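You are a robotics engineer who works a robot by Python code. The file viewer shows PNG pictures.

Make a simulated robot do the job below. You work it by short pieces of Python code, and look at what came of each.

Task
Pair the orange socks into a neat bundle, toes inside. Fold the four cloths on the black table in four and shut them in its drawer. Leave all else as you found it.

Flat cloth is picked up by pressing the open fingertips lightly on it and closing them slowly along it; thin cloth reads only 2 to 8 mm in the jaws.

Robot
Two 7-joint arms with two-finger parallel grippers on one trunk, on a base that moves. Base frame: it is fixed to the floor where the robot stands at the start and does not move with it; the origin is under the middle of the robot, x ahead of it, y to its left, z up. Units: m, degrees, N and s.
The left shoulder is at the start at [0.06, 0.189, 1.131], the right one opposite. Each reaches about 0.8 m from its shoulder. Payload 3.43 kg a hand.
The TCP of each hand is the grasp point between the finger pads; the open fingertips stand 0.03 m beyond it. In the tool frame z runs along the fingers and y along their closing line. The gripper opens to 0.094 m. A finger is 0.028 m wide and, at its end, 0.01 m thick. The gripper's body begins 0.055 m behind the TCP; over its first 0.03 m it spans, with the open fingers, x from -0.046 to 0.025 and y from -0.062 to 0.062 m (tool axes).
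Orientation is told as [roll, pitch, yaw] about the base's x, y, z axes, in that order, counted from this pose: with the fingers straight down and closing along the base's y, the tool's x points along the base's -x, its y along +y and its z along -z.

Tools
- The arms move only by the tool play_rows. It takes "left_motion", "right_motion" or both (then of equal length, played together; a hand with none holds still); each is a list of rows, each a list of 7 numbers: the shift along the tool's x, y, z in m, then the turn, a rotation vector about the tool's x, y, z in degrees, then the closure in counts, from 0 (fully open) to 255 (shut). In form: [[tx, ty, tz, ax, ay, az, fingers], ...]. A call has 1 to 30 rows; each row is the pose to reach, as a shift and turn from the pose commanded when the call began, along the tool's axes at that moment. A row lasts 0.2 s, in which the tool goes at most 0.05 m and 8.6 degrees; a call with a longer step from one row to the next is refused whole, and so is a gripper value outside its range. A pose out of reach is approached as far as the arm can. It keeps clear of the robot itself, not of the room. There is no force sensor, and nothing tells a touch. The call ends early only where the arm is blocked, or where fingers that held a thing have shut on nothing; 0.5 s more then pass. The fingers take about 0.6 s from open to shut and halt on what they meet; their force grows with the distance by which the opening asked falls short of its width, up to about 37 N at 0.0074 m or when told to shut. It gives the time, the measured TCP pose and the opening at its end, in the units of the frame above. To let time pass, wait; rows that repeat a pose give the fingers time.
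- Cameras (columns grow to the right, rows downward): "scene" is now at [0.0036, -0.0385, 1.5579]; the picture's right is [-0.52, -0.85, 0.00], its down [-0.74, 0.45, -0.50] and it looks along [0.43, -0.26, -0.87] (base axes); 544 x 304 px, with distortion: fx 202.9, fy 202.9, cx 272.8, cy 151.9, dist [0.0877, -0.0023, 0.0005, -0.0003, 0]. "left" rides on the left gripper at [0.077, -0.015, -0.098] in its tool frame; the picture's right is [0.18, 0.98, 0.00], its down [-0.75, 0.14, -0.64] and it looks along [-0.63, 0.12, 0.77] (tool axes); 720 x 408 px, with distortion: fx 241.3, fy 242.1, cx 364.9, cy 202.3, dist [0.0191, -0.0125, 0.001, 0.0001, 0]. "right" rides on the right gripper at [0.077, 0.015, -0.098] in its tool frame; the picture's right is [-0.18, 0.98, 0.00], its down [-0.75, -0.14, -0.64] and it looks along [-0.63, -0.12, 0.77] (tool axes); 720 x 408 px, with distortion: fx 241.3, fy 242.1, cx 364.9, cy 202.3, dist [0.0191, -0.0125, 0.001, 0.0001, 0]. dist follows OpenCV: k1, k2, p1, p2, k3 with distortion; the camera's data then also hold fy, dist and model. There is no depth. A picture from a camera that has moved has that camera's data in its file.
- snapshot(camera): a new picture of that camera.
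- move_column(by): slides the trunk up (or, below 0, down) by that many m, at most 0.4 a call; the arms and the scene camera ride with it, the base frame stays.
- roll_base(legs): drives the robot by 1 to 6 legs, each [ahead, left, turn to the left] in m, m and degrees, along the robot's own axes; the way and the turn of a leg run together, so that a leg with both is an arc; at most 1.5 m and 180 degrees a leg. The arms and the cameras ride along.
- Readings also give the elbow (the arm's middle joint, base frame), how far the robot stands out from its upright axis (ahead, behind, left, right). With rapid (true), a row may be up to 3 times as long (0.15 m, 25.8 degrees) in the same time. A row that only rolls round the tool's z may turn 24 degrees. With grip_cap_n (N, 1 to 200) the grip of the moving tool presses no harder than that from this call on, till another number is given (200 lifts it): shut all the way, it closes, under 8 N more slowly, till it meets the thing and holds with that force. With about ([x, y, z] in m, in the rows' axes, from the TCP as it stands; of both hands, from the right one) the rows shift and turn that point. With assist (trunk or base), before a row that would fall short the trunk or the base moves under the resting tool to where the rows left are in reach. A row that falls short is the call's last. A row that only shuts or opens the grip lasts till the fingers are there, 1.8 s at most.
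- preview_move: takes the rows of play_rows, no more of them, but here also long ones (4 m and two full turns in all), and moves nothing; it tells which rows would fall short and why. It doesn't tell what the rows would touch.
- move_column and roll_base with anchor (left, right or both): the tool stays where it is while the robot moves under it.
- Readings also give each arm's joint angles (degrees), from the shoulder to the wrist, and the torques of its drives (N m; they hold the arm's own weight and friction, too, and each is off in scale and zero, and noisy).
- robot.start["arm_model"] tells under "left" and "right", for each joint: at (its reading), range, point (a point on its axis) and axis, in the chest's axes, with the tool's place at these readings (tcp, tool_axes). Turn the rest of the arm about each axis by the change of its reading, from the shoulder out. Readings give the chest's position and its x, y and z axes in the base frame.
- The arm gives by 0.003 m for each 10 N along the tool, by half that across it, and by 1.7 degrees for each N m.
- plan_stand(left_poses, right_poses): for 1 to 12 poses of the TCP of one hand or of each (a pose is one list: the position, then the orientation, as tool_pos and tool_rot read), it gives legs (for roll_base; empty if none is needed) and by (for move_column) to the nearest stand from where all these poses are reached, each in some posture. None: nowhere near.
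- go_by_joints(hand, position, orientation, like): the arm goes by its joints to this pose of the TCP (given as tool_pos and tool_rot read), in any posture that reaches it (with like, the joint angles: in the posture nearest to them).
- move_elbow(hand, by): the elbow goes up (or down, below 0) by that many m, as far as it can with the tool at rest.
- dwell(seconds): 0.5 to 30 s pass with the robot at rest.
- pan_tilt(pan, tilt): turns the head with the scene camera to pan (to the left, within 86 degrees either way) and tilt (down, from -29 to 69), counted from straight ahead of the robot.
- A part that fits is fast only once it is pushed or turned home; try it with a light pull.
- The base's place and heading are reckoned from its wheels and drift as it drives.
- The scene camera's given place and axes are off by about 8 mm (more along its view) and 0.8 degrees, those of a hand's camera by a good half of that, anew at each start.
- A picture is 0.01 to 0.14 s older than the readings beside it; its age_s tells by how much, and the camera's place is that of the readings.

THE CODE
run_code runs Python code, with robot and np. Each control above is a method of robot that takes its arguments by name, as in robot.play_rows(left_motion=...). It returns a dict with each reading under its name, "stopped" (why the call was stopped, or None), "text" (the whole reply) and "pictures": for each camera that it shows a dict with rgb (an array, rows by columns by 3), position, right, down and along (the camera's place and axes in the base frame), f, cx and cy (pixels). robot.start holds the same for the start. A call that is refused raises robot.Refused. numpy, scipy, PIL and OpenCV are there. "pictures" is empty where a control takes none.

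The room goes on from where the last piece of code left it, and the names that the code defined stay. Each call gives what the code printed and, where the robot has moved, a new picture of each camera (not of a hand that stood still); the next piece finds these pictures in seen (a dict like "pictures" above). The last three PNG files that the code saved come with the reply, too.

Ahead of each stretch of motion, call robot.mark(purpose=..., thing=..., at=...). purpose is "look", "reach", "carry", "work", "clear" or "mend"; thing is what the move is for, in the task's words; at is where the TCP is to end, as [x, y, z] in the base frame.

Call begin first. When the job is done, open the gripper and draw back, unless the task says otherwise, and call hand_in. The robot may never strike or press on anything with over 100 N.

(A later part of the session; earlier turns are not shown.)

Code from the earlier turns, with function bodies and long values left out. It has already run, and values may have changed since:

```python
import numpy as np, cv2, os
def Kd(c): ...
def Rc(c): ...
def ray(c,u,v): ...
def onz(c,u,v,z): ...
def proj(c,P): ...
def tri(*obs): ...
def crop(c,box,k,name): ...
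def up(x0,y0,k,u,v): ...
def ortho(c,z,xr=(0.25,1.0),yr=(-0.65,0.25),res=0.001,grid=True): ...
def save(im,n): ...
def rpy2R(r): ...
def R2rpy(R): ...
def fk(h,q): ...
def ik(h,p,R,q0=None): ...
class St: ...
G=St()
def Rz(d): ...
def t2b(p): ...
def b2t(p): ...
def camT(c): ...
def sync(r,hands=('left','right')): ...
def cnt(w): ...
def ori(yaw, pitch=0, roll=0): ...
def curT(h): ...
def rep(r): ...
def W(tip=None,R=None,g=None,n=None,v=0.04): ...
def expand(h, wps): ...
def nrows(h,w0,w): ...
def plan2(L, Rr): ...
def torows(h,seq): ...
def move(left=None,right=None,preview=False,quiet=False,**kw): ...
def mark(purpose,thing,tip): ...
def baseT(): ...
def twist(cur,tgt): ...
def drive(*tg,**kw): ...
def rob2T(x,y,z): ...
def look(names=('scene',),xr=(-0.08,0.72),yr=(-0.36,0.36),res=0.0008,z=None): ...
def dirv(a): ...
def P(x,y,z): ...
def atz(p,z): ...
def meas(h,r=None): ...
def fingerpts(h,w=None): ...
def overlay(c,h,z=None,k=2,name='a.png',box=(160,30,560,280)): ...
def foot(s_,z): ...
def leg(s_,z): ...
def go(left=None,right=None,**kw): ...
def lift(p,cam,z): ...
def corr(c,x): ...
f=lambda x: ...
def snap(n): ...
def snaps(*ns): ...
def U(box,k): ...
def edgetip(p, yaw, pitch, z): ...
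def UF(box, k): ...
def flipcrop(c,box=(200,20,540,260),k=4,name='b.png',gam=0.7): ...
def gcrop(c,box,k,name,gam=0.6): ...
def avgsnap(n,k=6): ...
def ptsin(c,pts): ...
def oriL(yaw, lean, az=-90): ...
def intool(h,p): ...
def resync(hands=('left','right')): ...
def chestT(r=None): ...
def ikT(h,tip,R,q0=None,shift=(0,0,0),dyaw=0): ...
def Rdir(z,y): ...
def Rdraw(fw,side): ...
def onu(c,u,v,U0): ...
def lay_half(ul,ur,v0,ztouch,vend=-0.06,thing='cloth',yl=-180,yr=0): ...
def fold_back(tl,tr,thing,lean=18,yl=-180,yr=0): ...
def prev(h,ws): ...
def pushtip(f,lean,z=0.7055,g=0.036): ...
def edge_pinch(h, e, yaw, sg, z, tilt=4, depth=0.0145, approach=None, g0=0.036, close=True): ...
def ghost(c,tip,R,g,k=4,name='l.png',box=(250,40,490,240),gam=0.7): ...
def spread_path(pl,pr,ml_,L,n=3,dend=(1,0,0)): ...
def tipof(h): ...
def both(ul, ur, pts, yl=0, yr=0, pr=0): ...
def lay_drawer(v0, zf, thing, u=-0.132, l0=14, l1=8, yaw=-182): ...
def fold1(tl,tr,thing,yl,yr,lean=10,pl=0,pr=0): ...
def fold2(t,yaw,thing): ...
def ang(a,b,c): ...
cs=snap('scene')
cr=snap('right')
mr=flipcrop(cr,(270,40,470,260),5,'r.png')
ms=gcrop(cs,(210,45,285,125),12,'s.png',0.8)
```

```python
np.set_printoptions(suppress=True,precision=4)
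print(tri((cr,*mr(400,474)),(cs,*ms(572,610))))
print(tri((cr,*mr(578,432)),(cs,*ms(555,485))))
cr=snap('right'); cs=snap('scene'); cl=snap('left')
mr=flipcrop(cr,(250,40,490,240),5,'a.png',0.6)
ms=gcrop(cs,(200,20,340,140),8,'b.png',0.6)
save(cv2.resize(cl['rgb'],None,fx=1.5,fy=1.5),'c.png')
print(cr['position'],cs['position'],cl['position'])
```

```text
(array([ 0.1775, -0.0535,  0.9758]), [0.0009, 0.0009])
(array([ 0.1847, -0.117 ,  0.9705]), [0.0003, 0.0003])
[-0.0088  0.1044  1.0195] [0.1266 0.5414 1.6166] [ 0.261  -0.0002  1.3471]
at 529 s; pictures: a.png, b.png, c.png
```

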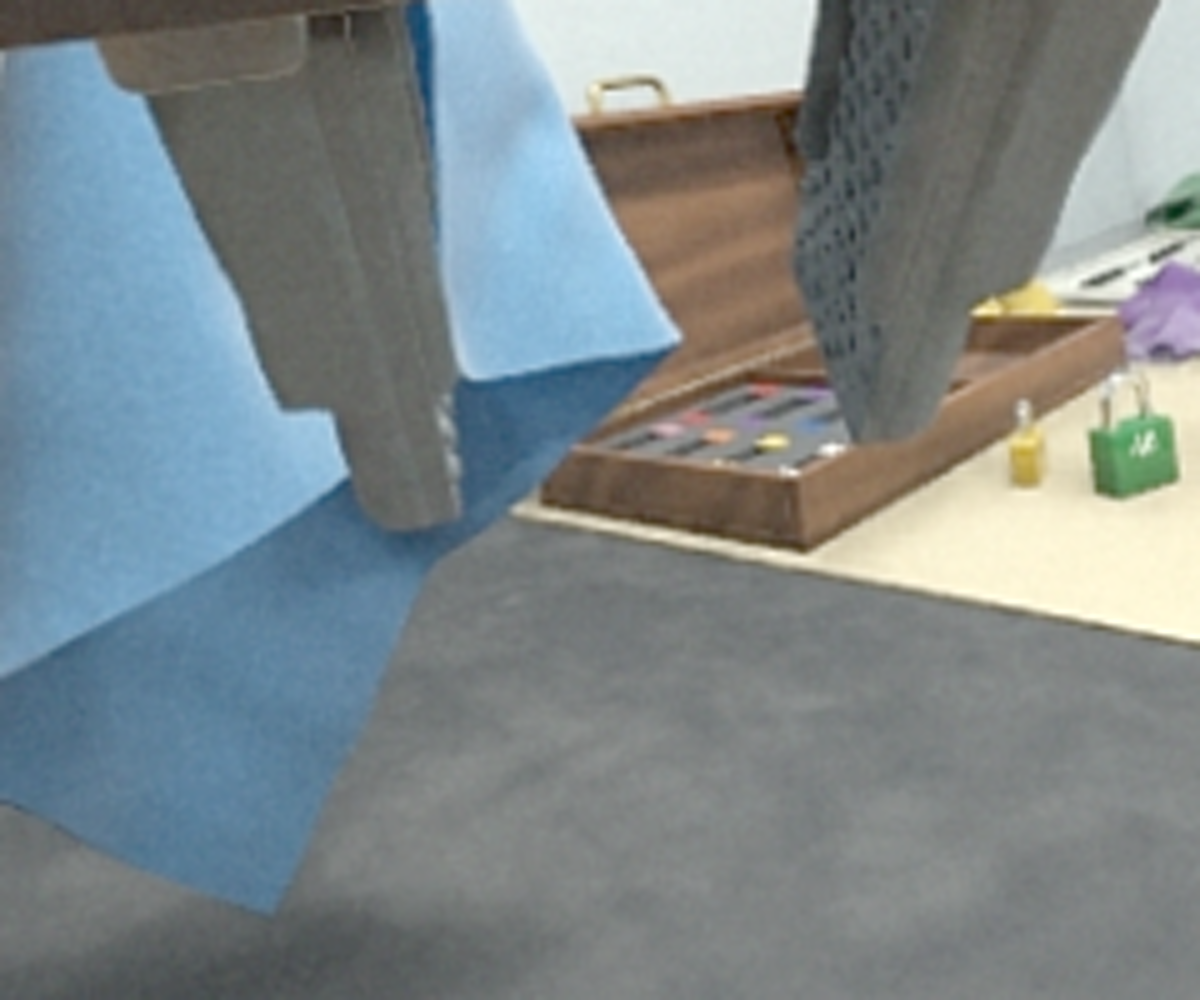

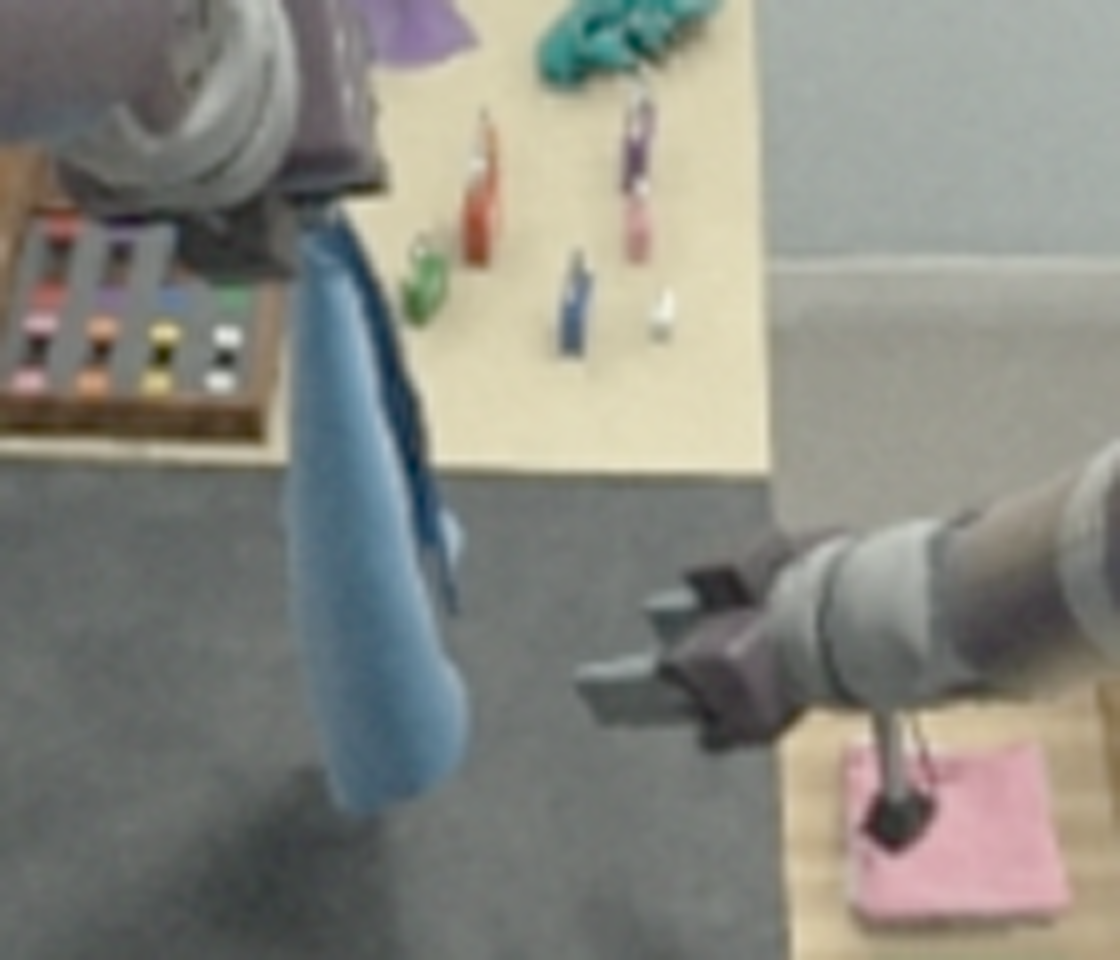

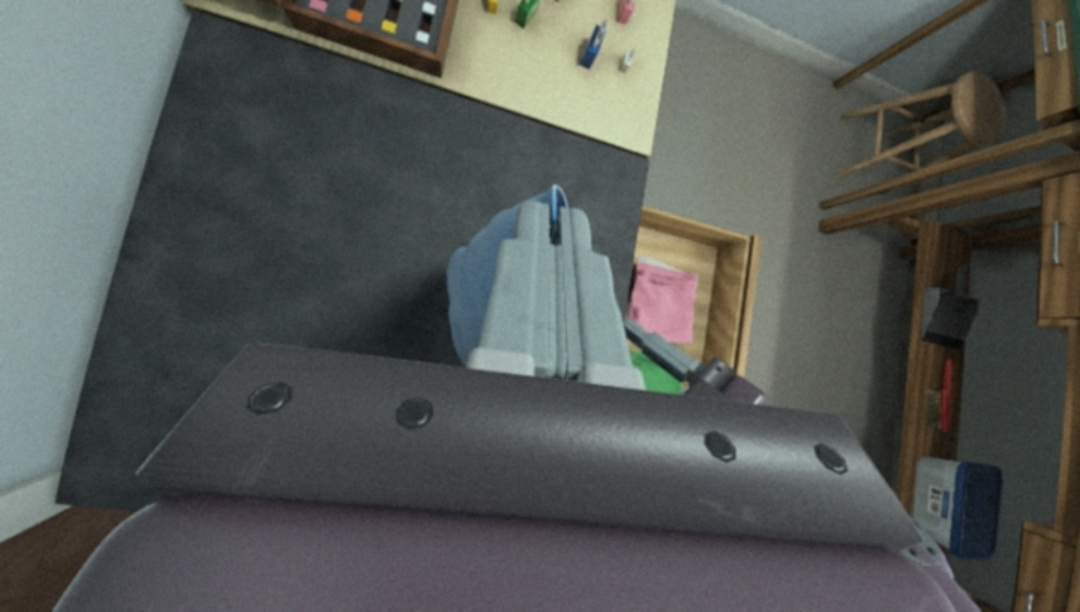

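```python
mr2=flipcrop(cr,(300,20,620,300),4,'a.png',0.6)
print(tri((cr,*mr(470,378)),(cs,*ms(455,610))))
print(tri((cr,*mr(680,342)),(cs,*ms(445,505))))
for z in (0.95,0.97,1.0):
    print(z,[onz(cs,*ms(*p),z) for p in ((465,700),(440,650),(420,600),(350,810),(420,790))])
print(G.last['text'][:1500])
```

```text
(array([ 0.1809, -0.0494,  0.9765]), [0.0018, 0.0018])
(array([ 0.1896, -0.1275,  0.9683]), [0.0042, 0.0042])
0.95 [array([ 0.1761, -0.0153,  0.95  ]), array([ 0.1899, -0.0487,  0.95  ]), array([ 0.2013, -0.0832,  0.95  ]), array([0.2324, 0.0539, 0.95  ]), array([0.1979, 0.0418, 0.95  ])]
0.97 [array([0.1747, 0.0014, 0.97  ]), array([ 0.188, -0.031,  0.97 ]), array([ 0.1991, -0.0645,  0.97  ]), array([0.2292, 0.0685, 0.97  ]), array([0.1957, 0.0568, 0.97  ])]
1.0 [array([0.1724, 0.0264, 1.    ]), array([ 0.1851, -0.0045,  1.    ]), array([ 0.1957, -0.0363,  1.    ]), array([0.2245, 0.0904, 1.    ]), array([0.1925, 0.0793, 1.    ])]
time: 527.5
left_tool_pos: [0.6123, -0.1587, 1.2268]
left_tool_rot: [10.8, 44.1, 111.8]
left_opening: 0.0025
left_joint angles: [-10.4, 10.4, 6.1, 101.6, -9.7, 17.0, -156.9]
left_joint torques: [-0.53, -7.38, -6.75, -6.39, -0.19, -0.87, 0.09]
left_elbow: [0.585, 0.2419, 1.469]
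right_tool_pos: [0.455, -0.1626, 1.0108]
right_tool_rot: [-0.4, -48.2, -26.6]
right_opening: 0.0451
right_joint angles: [-3.8, 6.6, 66.2, 69.6, 90.3, 32.6, -125.6]
right_joint torques: [-0.23, -10.32, -10.1, -4.31, 0.4, 0.48, 0.01]
right_elbow: [0.2641, 0.0931, 1.3419]
left joints allow a turn about the tool's z of: [10.0, -330.0]
right joints allow a turn about the tool's z of: [320.0, -70.0]
trunk travel left (down, up): [-0.742, 0.248]
robot x, y, heading: [0.3844, 0.3623, -77.4]
stands out: [0.59, 0.23, 0.26, 0.26]
chest position: [0.3835, 0.3645, 1.17]
chest axes: [[0.2213, -0.9752, -0.0014], [0.9752, 0.2213, 0.0], [0.0003, -0.0014, 1.0]]
head pan, tilt: [0.1, 62.1]
at 529 s; pictures: a.png
```

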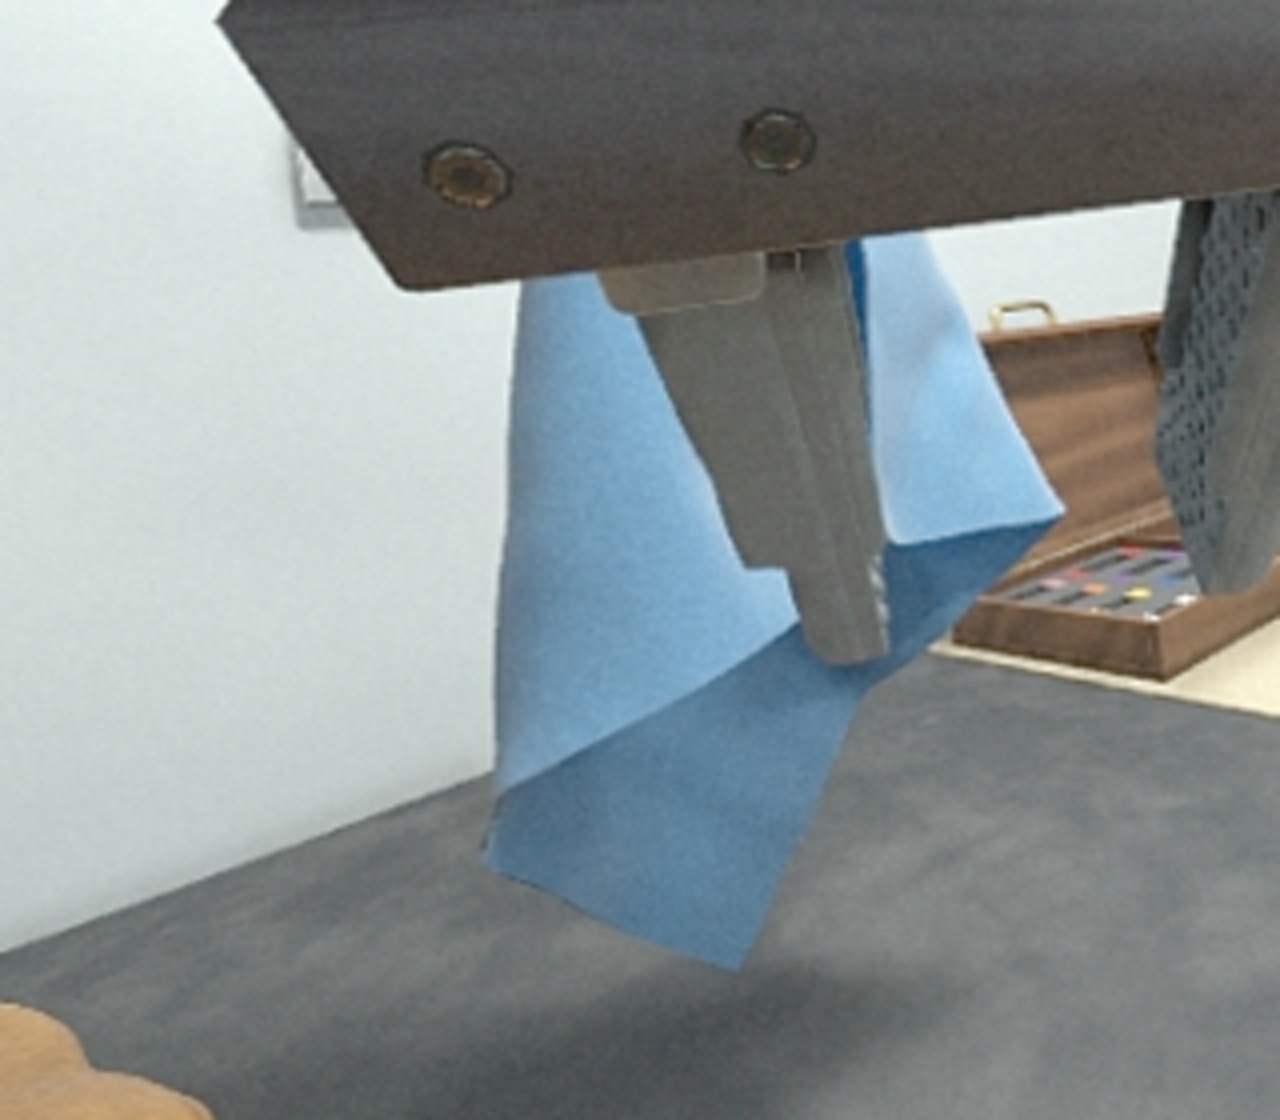

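```python
Wc=P(0.179,-0.052,0.976)
Rg_=ori(-55,52)
tW=Wc+0.016*dirv(-80)+P(0,0,0.004)
pre=tW-0.042*dirv(-55)+P(0,0,0.002)
print(tW,pre)
print(prev('right',[W(pre,Rg_,g=0.03,v=0.025),W(tW,v=0.012)]))
mark('reach','blue cloth',tW)
r=go(right=[W(pre,Rg_,g=0.03,v=0.022)])
cr=snap('right'); cs=snap('scene')
mr=flipcrop(cr,(250,40,490,240),5,'a.png',0.6)
ms=gcrop(cs,(200,20,340,140),8,'b.png',0.6)
print(proj(cr,[Wc,tW,tipof('right')]), mr(0,0), mr(1200,1000))
```

```text
[ 0.1818 -0.0678  0.98  ] [ 0.1577 -0.0334  0.982 ]
every row is in reach
left tip [ 0.2291 -0.0397  1.2053] rpyT [10.8 44.1 98.4] open 0.0025 err [-0.9  0.3  0.3] 0.1 q [-10.4, 10.3, 6.2, 101.7, -9.9, 17.0, -156.8]
right tip [ 0.157  -0.0342  0.9832] rpyT [  0.  -52.1 -55.1] open 0.0301 err [-0.6 -0.8  1.1] 0.1 q [-17.3, 5.2, 80.8, 51.6, 119.8, 16.5, -132.3]
t 530.5 chest z 1.17
[[379.8756 157.2673]
 [373.0392 166.3624]
 [367.9709 162.5172]] (489.4, 239.4) (249.4, 39.400000000000006)
at 531 s; pictures: scene, right, a.png, b.png
```

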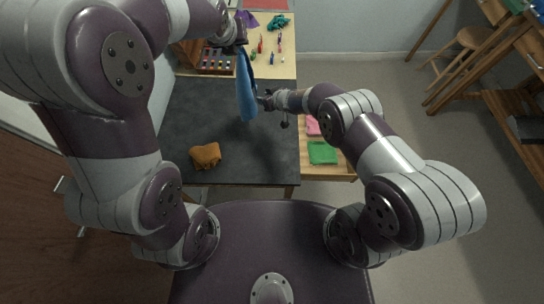

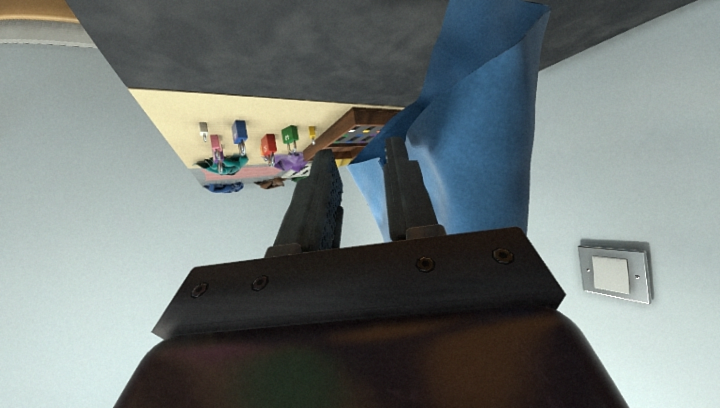

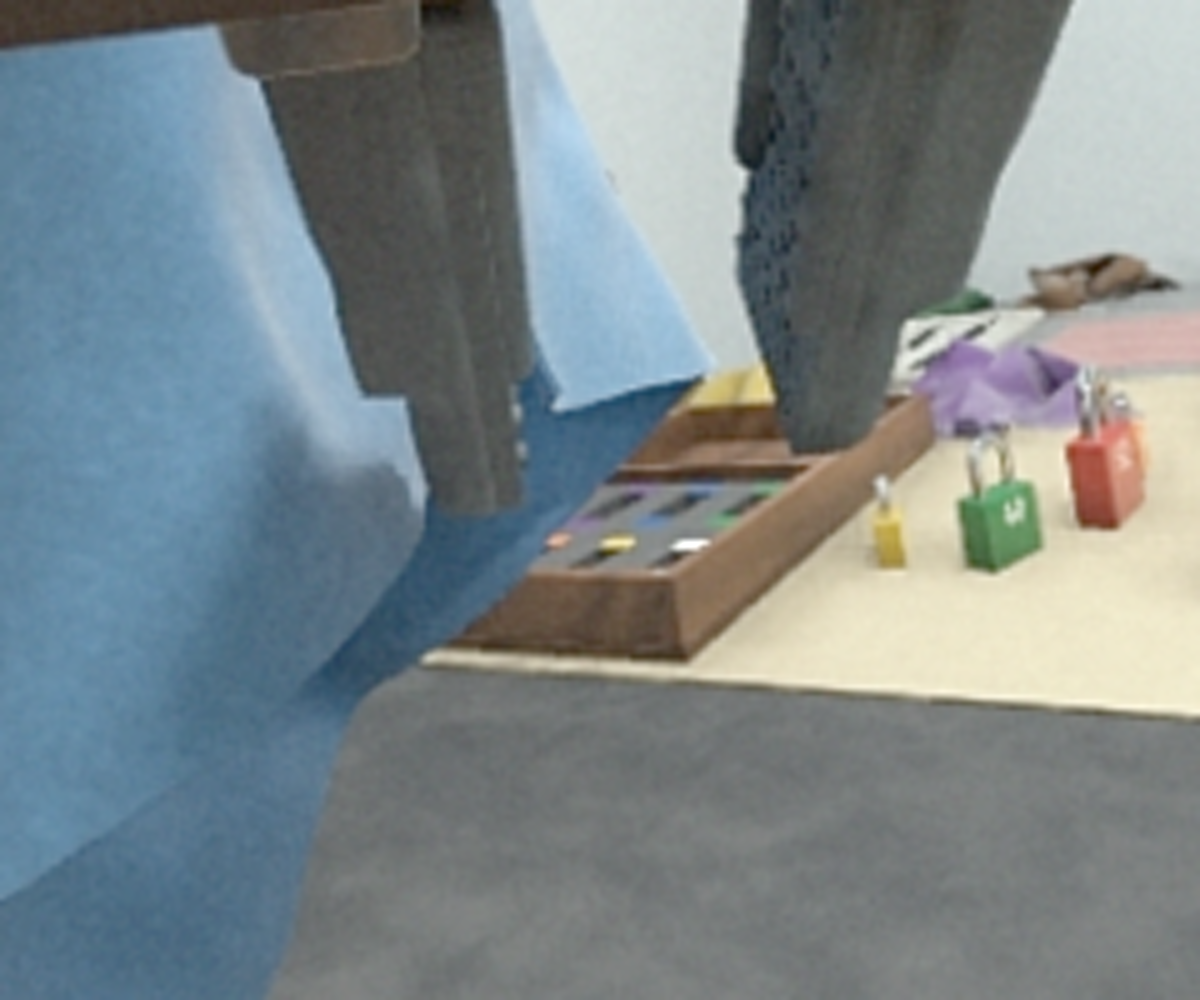

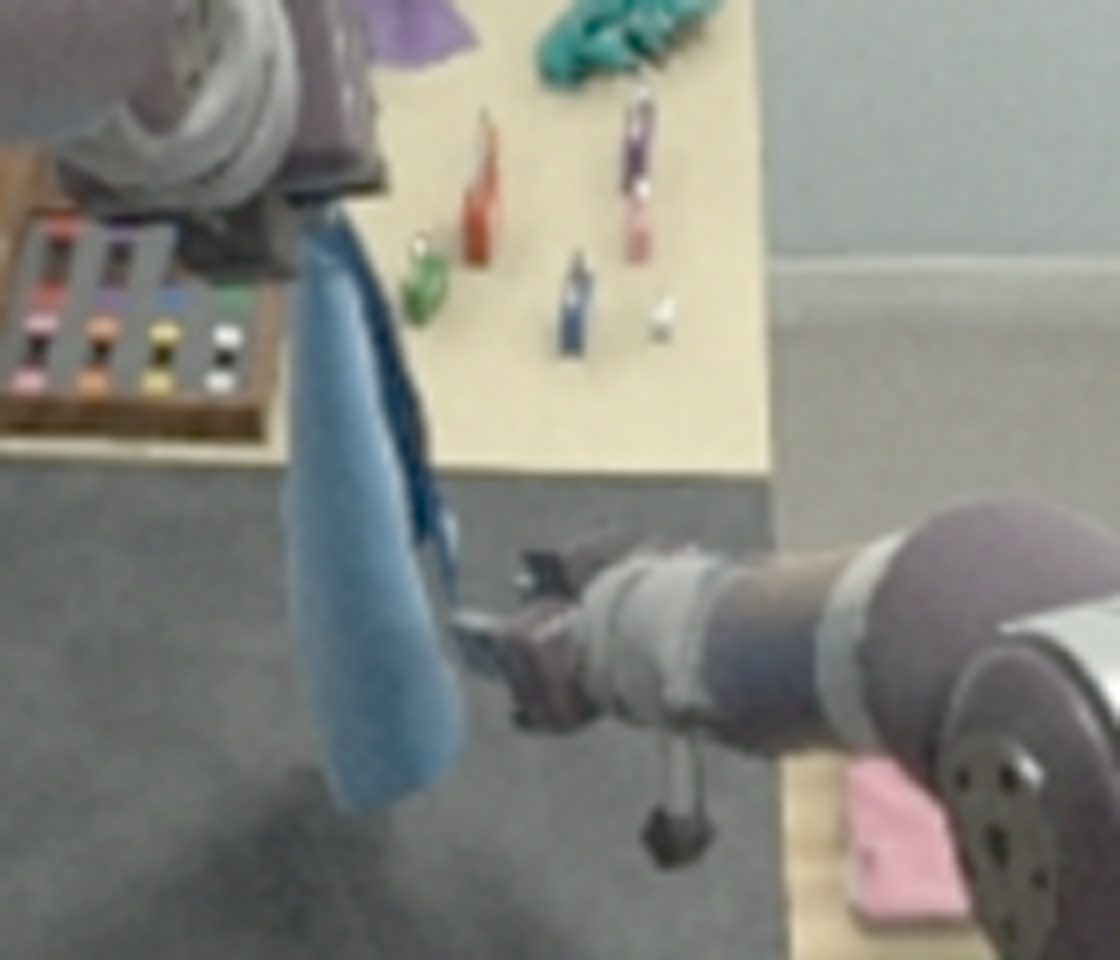

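```python
cr_prev=[c for c in G.hist if c['name']=='right'][-2]
print(cr_prev['position'],cr['position'])
pA=UF((250,40,490,240),5)(470,378)
print(tri((cr_prev,*pA),(cr,*mr(555,411))))
print(tri((cr_prev,*pA),(cr,*mr(555,411)),(cs,*ms(455,610))))
print(tri((cr_prev,*UF((250,40,490,240),5)(680,342)),(cr,*mr(716,368))))
p,R=curT('right'); t=p+0.03*R[:,2]
print('finger tips',proj(cr,[t+0.02*R[:,1],t-0.02*R[:,1]]), mr(475,515), mr(830,450))
```

```text
[-0.0088  0.1044  1.0195] [0.083  0.095  1.0017]
(array([ 0.1685, -0.0377,  0.9784]), [0.0, 0.0])
(array([ 0.1797, -0.0502,  0.9762]), [0.0029, 0.0026, 0.0013])
(array([ 0.1777, -0.1085,  0.9709]), [0.0012, 0.0012])
finger tips [[400.6701 157.1829]
 [336.3255 167.6629]] (394.4, 136.4) (323.4, 149.4)
at 531 s; pictures: none, as the robot has not moved
```

```python
tW=P(0.179,-0.064,0.980)
r=go(right=[W(P(0.170,-0.046,0.981),v=0.010),W(tW,ori(-58,52),v=0.010)])
cr=snap('right'); cs=snap('scene')
mr=flipcrop(cr,(250,40,490,240),5,'a.png',0.6)
ms=gcrop(cs,(200,20,340,140),8,'b.png',0.6)
```

```text
left tip [ 0.229  -0.0397  1.2052] rpyT [10.8 44.1 98.4] open 0.0025 err [-1.   0.4  0.2] 0.1 q [-10.4, 10.3, 6.2, 101.7, -9.9, 17.0, -156.7]
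right tip [ 0.1787 -0.0651  0.9807] rpyT [  0.1 -51.9 -58.3] open 0.0301 err [-0.2 -1.1  0.7] 0.3 q [-20.3, 14.6, 74.8, 44.9, 120.7, 11.1, -128.7]
t 532.4 chest z 1.1699
at 533 s; pictures: scene, right, a.png, b.png
```

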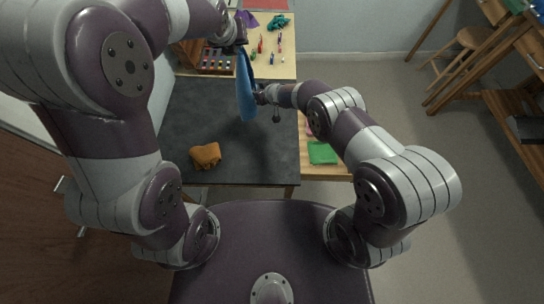

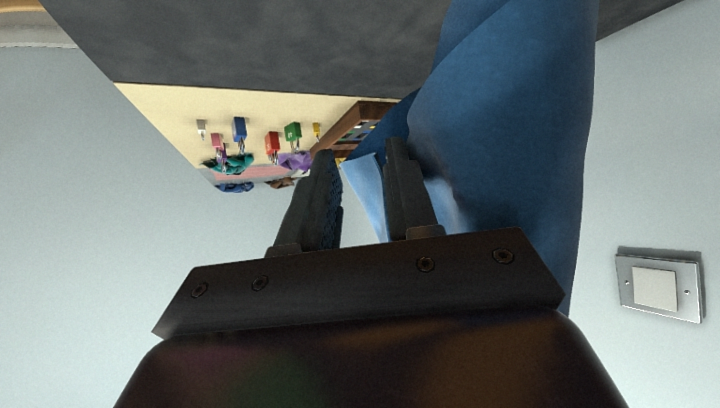

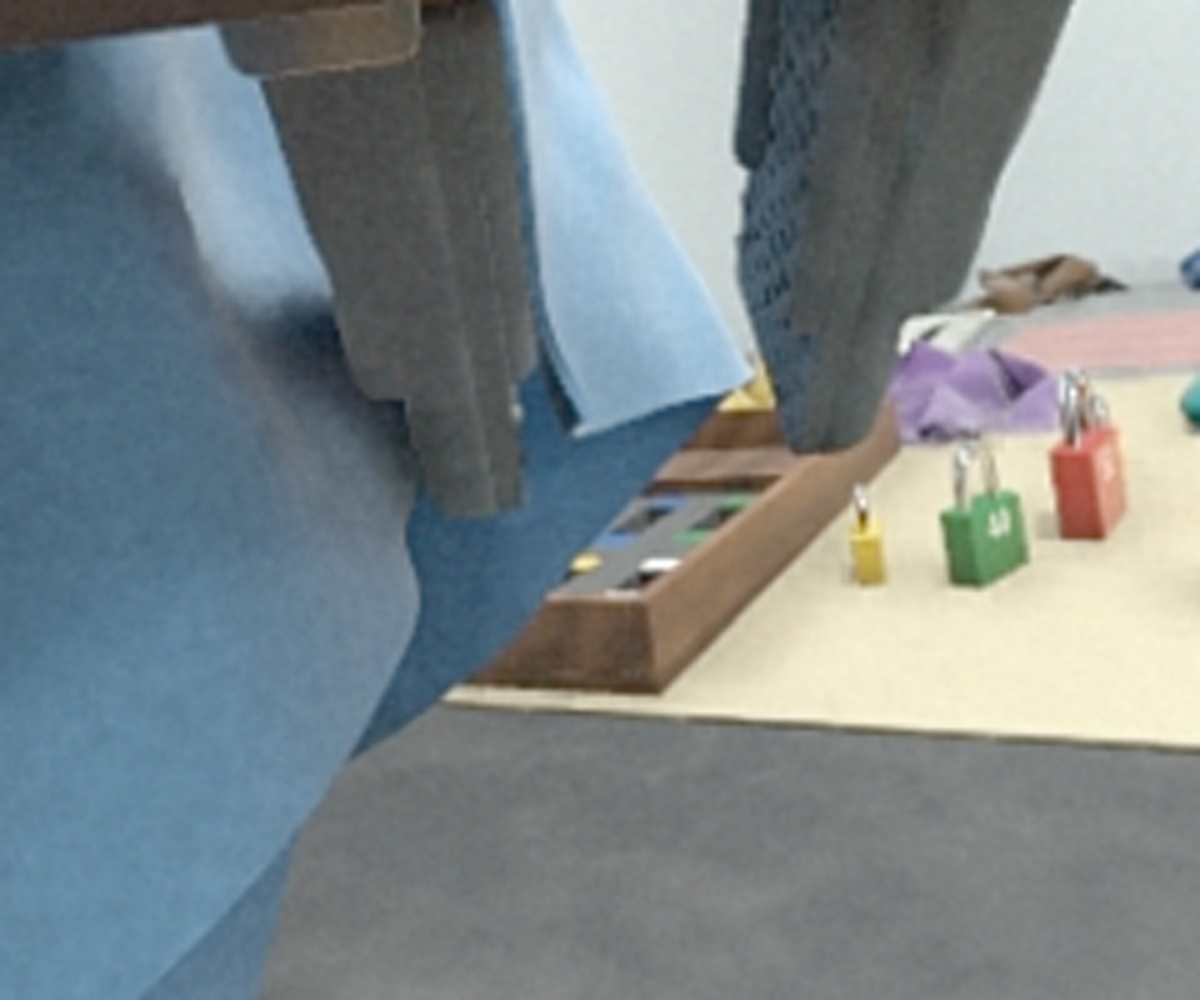

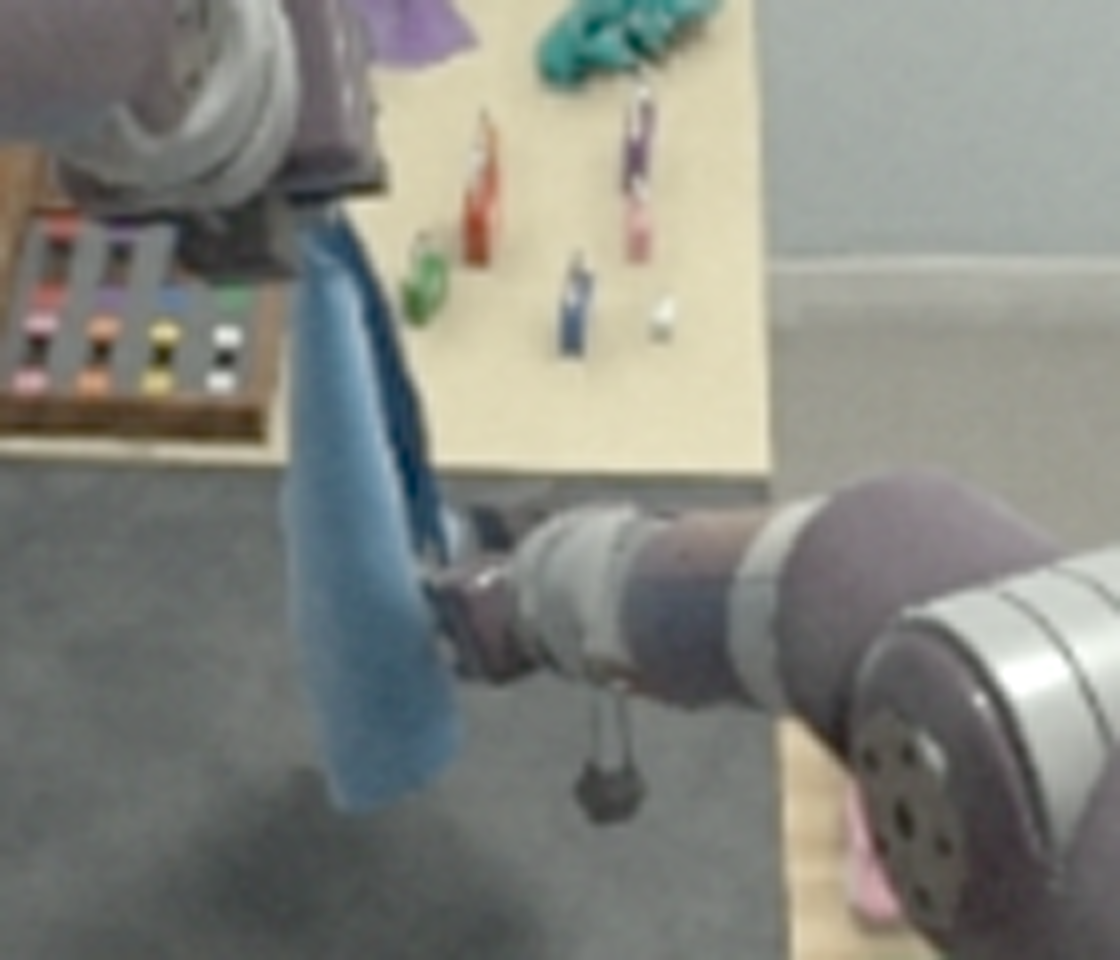

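```python
rs=[c for c in G.hist if c['name']=='right'][-3:]
m5=UF((250,40,490,240),5)
obs=[(rs[0],*m5(470,378)),(rs[1],*m5(555,411)),(rs[2],*m5(575,433))]
print(tri(*obs)); print(tri(obs[0],obs[2])); print(tri(obs[1],obs[2]))
p,R=curT('right'); t=tipof('right')
for q in (tri(*obs)[0],Wc): print((q-t)@R)
flipcrop(cr,(340,130,410,230),11,'a.png',0.6)
```

```text
(array([ 0.1709, -0.0398,  0.9782]), [0.0004, 0.0009, 0.001])
(array([ 0.1721, -0.0406,  0.9782]), [0.0005, 0.0005])
(array([ 0.1837, -0.0614,  0.9744]), [0.0002, 0.0002])
[ 0.0166  0.006  -0.0184]
[ 0.0094  0.0064 -0.0056]
at 533 s; pictures: a.png
```

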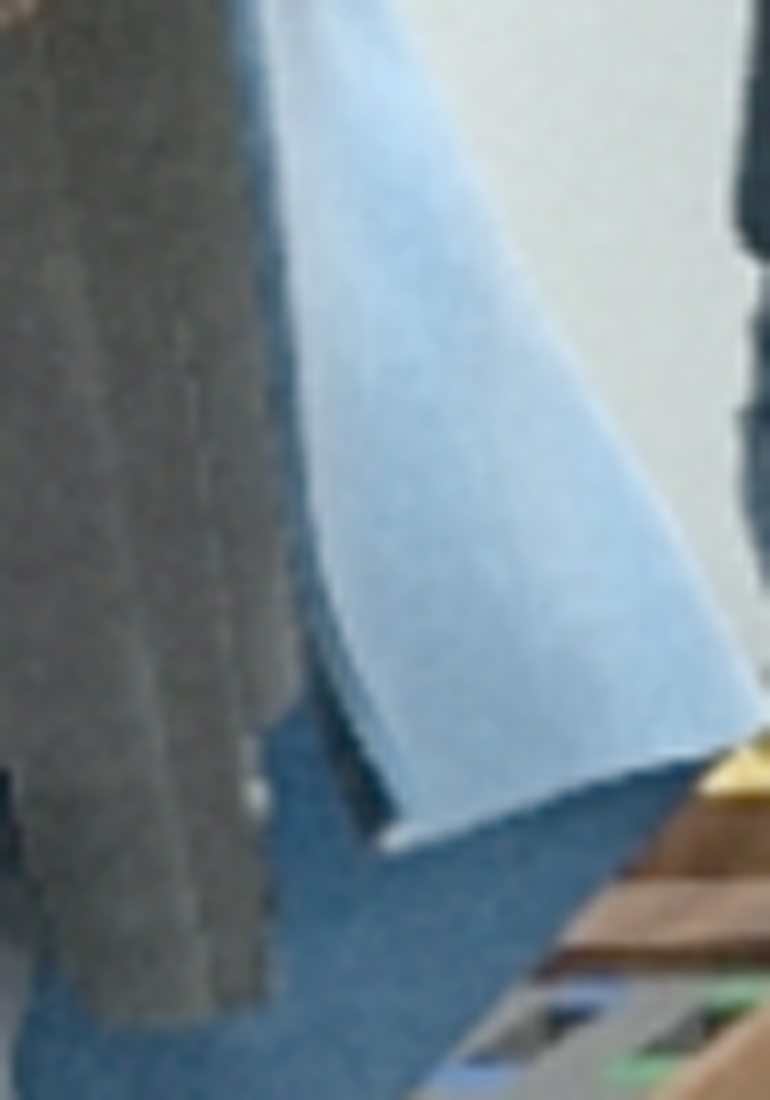

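```python
t=tipof('right'); p,R=curT('right')
r=go(right=[W(t+0.002*R[:,1]-P(0,0,0.002),g=0,n=4)])
cr=snap('right'); cs=snap('scene')
mr=flipcrop(cr,(250,40,490,240),5,'a.png',0.6)
```

```text
left tip [ 0.2291 -0.0396  1.2053] rpyT [10.8 44.1 98.4] open 0.0025 err [-1.   0.5  0.3] 0.1 q [-10.4, 10.3, 6.2, 101.7, -9.9, 17.0, -156.7]
right tip [ 0.1799 -0.0636  0.9798] rpyT [ -0.3 -52.1 -58. ] open 0.002 err [-0.7 -0.5  1.7] 0.3 q [-20.6, 14.0, 76.5, 43.4, 121.4, 10.7, -129.3]
t 535.0 chest z 1.17
at 535 s; pictures: scene, right, a.png
```

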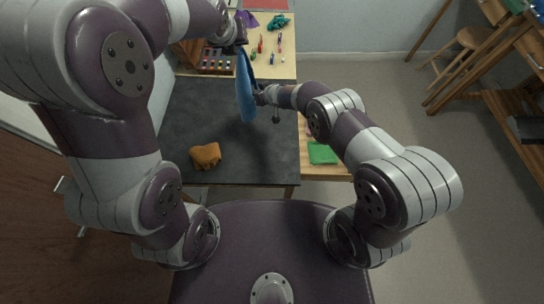

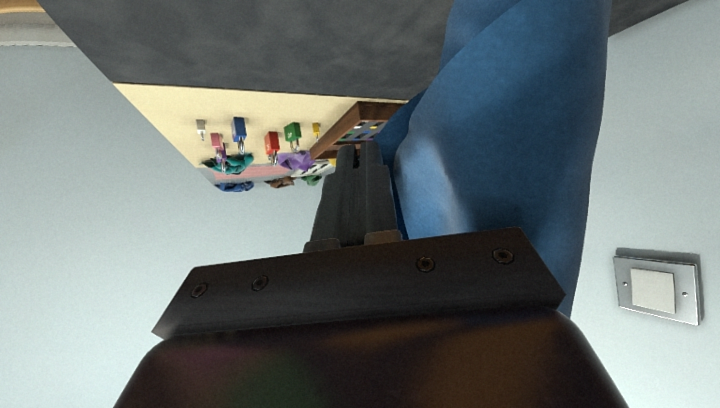

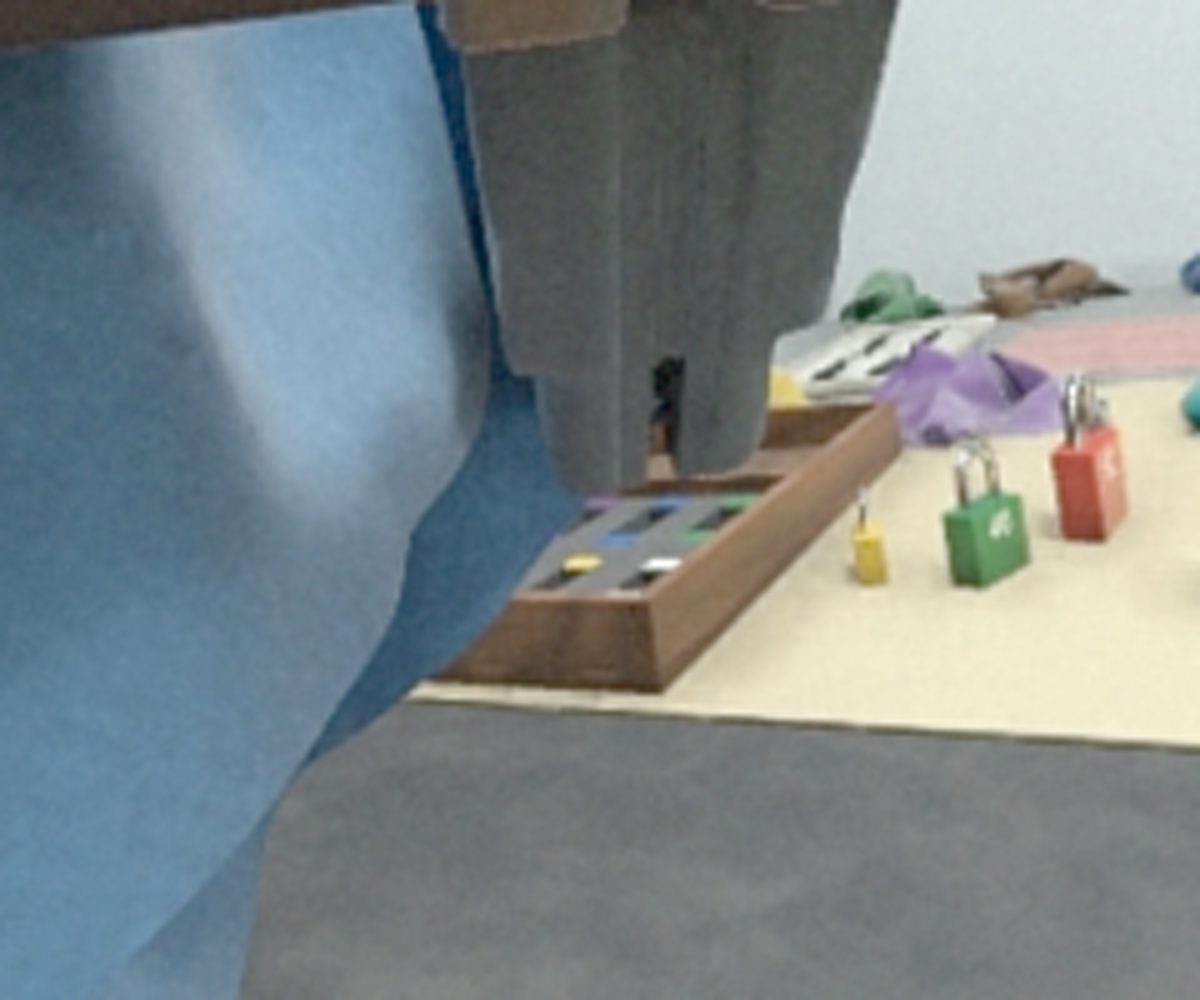

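```python
pl,pr_=tipof('left'),tipof('right')
print(np.linalg.norm(pl-pr_))
sp=spread_path(pl,pr_,P(0.166,0.16,1.11),0.226,n=3)
print(sp)
for yl in (-270,-285,-300,-315):
    ws=[W(sp[0][0],oriL(-266,32,-105),v=0.025),W(sp[1][0],oriL((yl-266)/2,18,-125),v=0.025),W(sp[2][0],oriL(yl,12,-150),v=0.025),
        W(P(0.281,0.235,1.08),oriL(yl,10,-140)),W(P(0.281,0.11,0.965),oriL(yl,10,-140)),W(P(0.281,-0.028,0.836),oriL(yl,10,-150))]
    print(yl,prev('left',ws)[:300])
```

```text
0.23342263373335873
[(array([0.2564, 0.0279, 1.1854]), array([0.1281, 0.0102, 1.01  ])), (array([0.2788, 0.0939, 1.1477]), array([0.0794, 0.0851, 1.06  ])), (array([0.279, 0.16 , 1.11 ]), array([0.053, 0.16 , 1.11 ]))]
-270 left hand would fall short: row 4, 5, 6, 7, 8, 9, 10, 11, 12, 13, 14, 15, 16, 17, 18, 19, 20, 21, 22, 23, 24, 25 (row 4: joint 2, 7 at its end (1 is at the shoulder); short by 0.014 m and 3.0 degrees; another posture of the arm reaches the last pose; with assist the robot looks for a place from whic
-285 left hand would fall short: row 4, 5, 6, 7, 8, 9, 10, 11, 12, 13, 14, 15, 16, 17, 18, 19, 20, 21, 22, 23, 24, 25 (row 4: joint 2, 7 at its end (1 is at the shoulder); short by 0.014 m and 3.0 degrees; another posture of the arm reaches the last pose; with assist the robot looks for a place from whic
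-300 left hand would fall short: row 4, 5, 6, 7, 8, 9, 10, 11, 12, 13, 14, 15, 16, 17, 18, 19, 20, 21, 22, 23, 24, 25 (row 4: joint 2, 7 at its end (1 is at the shoulder); short by 0.014 m and 3.0 degrees; another posture of the arm reaches the last pose; with assist the robot looks for a place from whic
-315 left hand would fall short: row 4, 5, 6, 7, 8, 9, 10, 11, 12, 13, 14, 15, 16, 17, 18, 19, 20, 21, 22, 23, 24, 25 (row 4: joint 2, 7 at its end (1 is at the shoulder); short by 0.014 m and 3.0 degrees; another posture of the arm reaches the last pose; with assist the robot looks for a place from whic
at 536 s; pictures: scene
```

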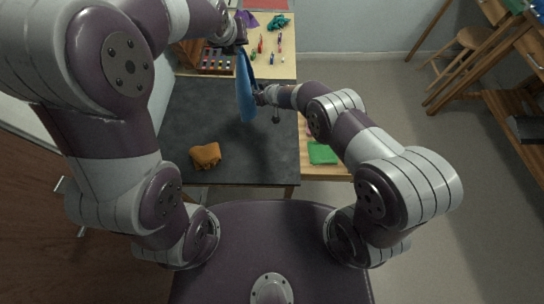

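```python
for yl in (-260,-250,-240,-225):
  for az,le in ((-90,10),(-150,12),(-120,20),(-50,12)):
    ws=[W(sp[0][0],oriL((-266*2+yl)/3,35,-97),v=0.025),W(sp[1][0],oriL((2*yl-266)/3,24,(az-97)/2),v=0.025),W(sp[2][0],oriL(yl,le+3,az),v=0.025),
        W(P(0.281,0.235,1.08),oriL(yl,le,az)),W(P(0.281,0.11,0.965),oriL(yl,le,az)),W(P(0.281,-0.028,0.836),oriL(yl,le,az))]
    print(yl,az,le,prev('left',ws)[:200])
```

```text
-260 -90 10 every row is in reach
-260 -150 12 left hand would fall short: row 6, 7, 8, 9, 10, 11, 12, 13, 14, 15, 16, 17, 18, 19, 20, 21, 22, 23, 24, 25 (row 6: joint 7 at its end (1 is at the shoulder); short by 0.016 m and 4.0 degrees; another 
-260 -120 20 left hand would fall short: row 7, 8, 9, 10, 11, 12, 13, 14, 15, 16, 17, 18, 19, 20, 21, 22, 23, 24, 25 (row 7: joint 2, 7 at its end (1 is at the shoulder); short by 0.006 m and 1.0 degrees; another 
-260 -50 12 every row is in reach
-250 -90 10 every row is in reach
-250 -150 12 left hand would fall short: row 7, 8, 9, 10 (row 7: joint 2, 7 at its end (1 is at the shoulder); short by 0.009 m and 2.0 degrees; another posture of the arm reaches the last pose; with assist the ro
-250 -120 20 left hand would fall short: row 12, 13, 14, 15, 16, 17, 18, 19, 20, 21, 22, 24 (row 12: joint 2, 7 at its end (1 is at the shoulder); short by 0.019 m and 2.0 degrees; another posture of the arm reach
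-250 -50 12 every row is in reach
-240 -90 10 every row is in reach
-240 -150 12 every row is in reach
-240 -120 20 every row is in reach
-240 -50 12 every row is in reach
-225 -90 10 every row is in reach
-225 -150 12 every row is in reach
-225 -120 20 every row is in reach
-225 -50 12 every row is in reach
at 536 s; pictures: scene
```

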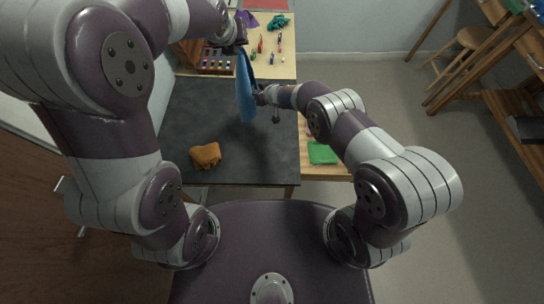

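```python
mark('carry','blue cloth',sp[2][1])
r=go(left=[W(sp[0][0],oriL(-263,35,-97),v=0.025),W(sp[1][0],oriL(-260,24,-93),v=0.025),W(sp[2][0],oriL(-258,13,-90),v=0.02)],
     right=[W(sp[0][1],ori(-42,42,-2),v=0.025),W(sp[1][1],ori(-18,26,-6),v=0.025),W(sp[2][1],ori(0,14,-10),v=0.02)])
cr=snap('right'); cs=snap('scene'); cl=snap('left')
ms=gcrop(cs,(190,60,330,200),7,'b.png',0.6)
```

```text
left tip [0.2781 0.1609 1.1103] rpyT [  2.6  12.5 102.2] open 0.0025 err [-0.9  0.8  0.4] 0.3 q [-7.9, -5.3, 12.2, 121.7, -3.2, 38.8, -157.3]
right tip [0.0527 0.1598 1.1103] rpyT [-10.1 -14.2  -0.4] open 0.002 err [-0.3 -0.1  0.2] 0.5 q [-11.7, -6.2, 20.1, 114.0, 18.1, 40.5, -89.9]
t 539.7 chest z 1.1699
at 540 s; pictures: scene, right, left, b.png
```

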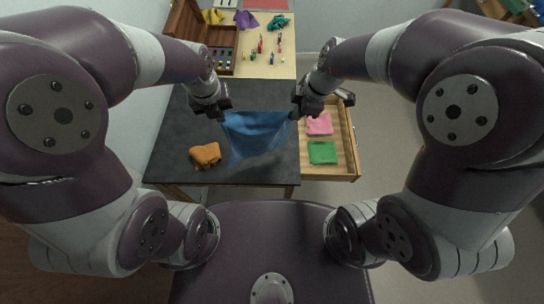

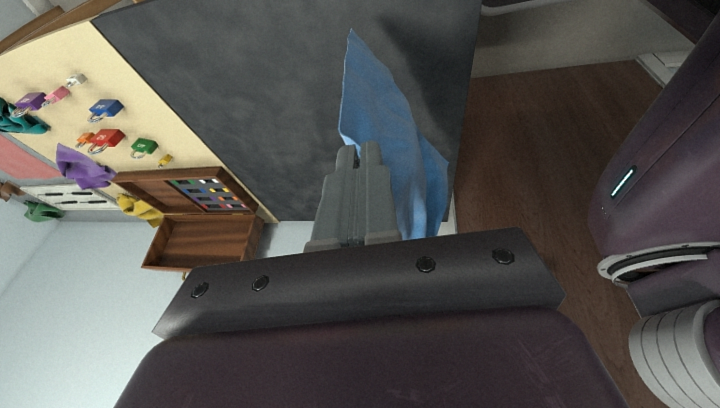

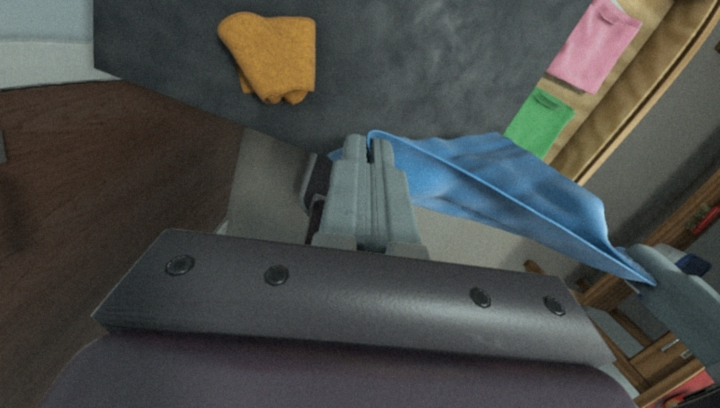

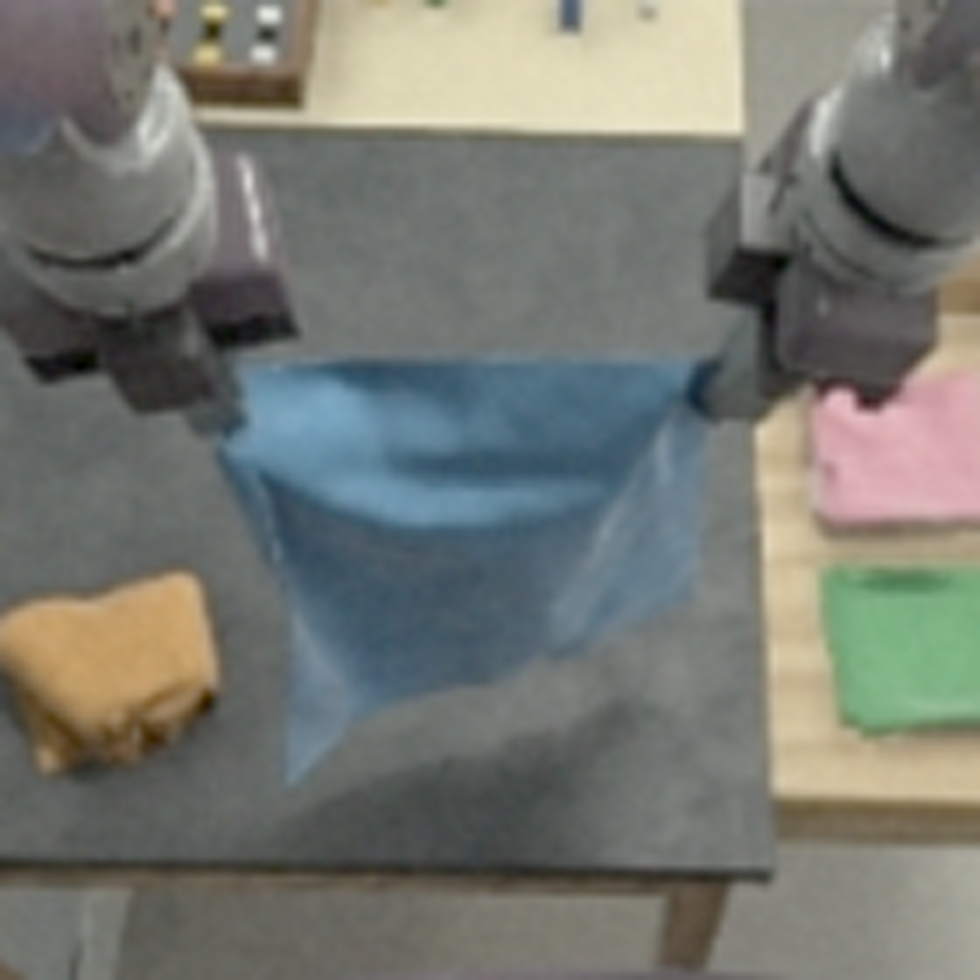

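```python
pts=[(0.245,1.10,10,.025),(0.235,1.078,8,.015),(0.19,1.04,6,.022),(0.11,0.965,4,.028),(0.01,0.875,2,.028),(-0.028,0.836,2,.018)]
L=[W(P(0.279,v,z),oriL(-256,le+2,-90),v=s) for v,z,le,s in pts]
R_=[W(P(0.052,v,z),ori(0,8,-le),v=s) for v,z,le,s in pts]
mark('carry','blue cloth',P(0.052,-0.028,0.836))
r=go(left=L,right=R_)
cr=snap('right'); cs=snap('scene'); cl=snap('left')
ms=gcrop(cs,(200,80,320,200),8,'b.png',0.6)
```

```text
left tip [ 0.2792 -0.0278  0.8361] rpyT [  0.6   3.8 104.1] open 0.0025 err [0.  0.1 0.1] 0.4 q [-4.1, 61.3, 9.9, 71.3, -1.2, 33.6, -160.3]
right tip [ 0.0518 -0.0294  0.8367] rpyT [-2.1 -7.8 -0.2] open 0.002 err [-0.1 -1.4  0.7] 0.3 q [-9.5, 65.5, 6.7, 66.7, 11.9, 38.2, -89.9]
t 544.9 chest z 1.1706
at 545 s; pictures: scene, right, left, b.png
```

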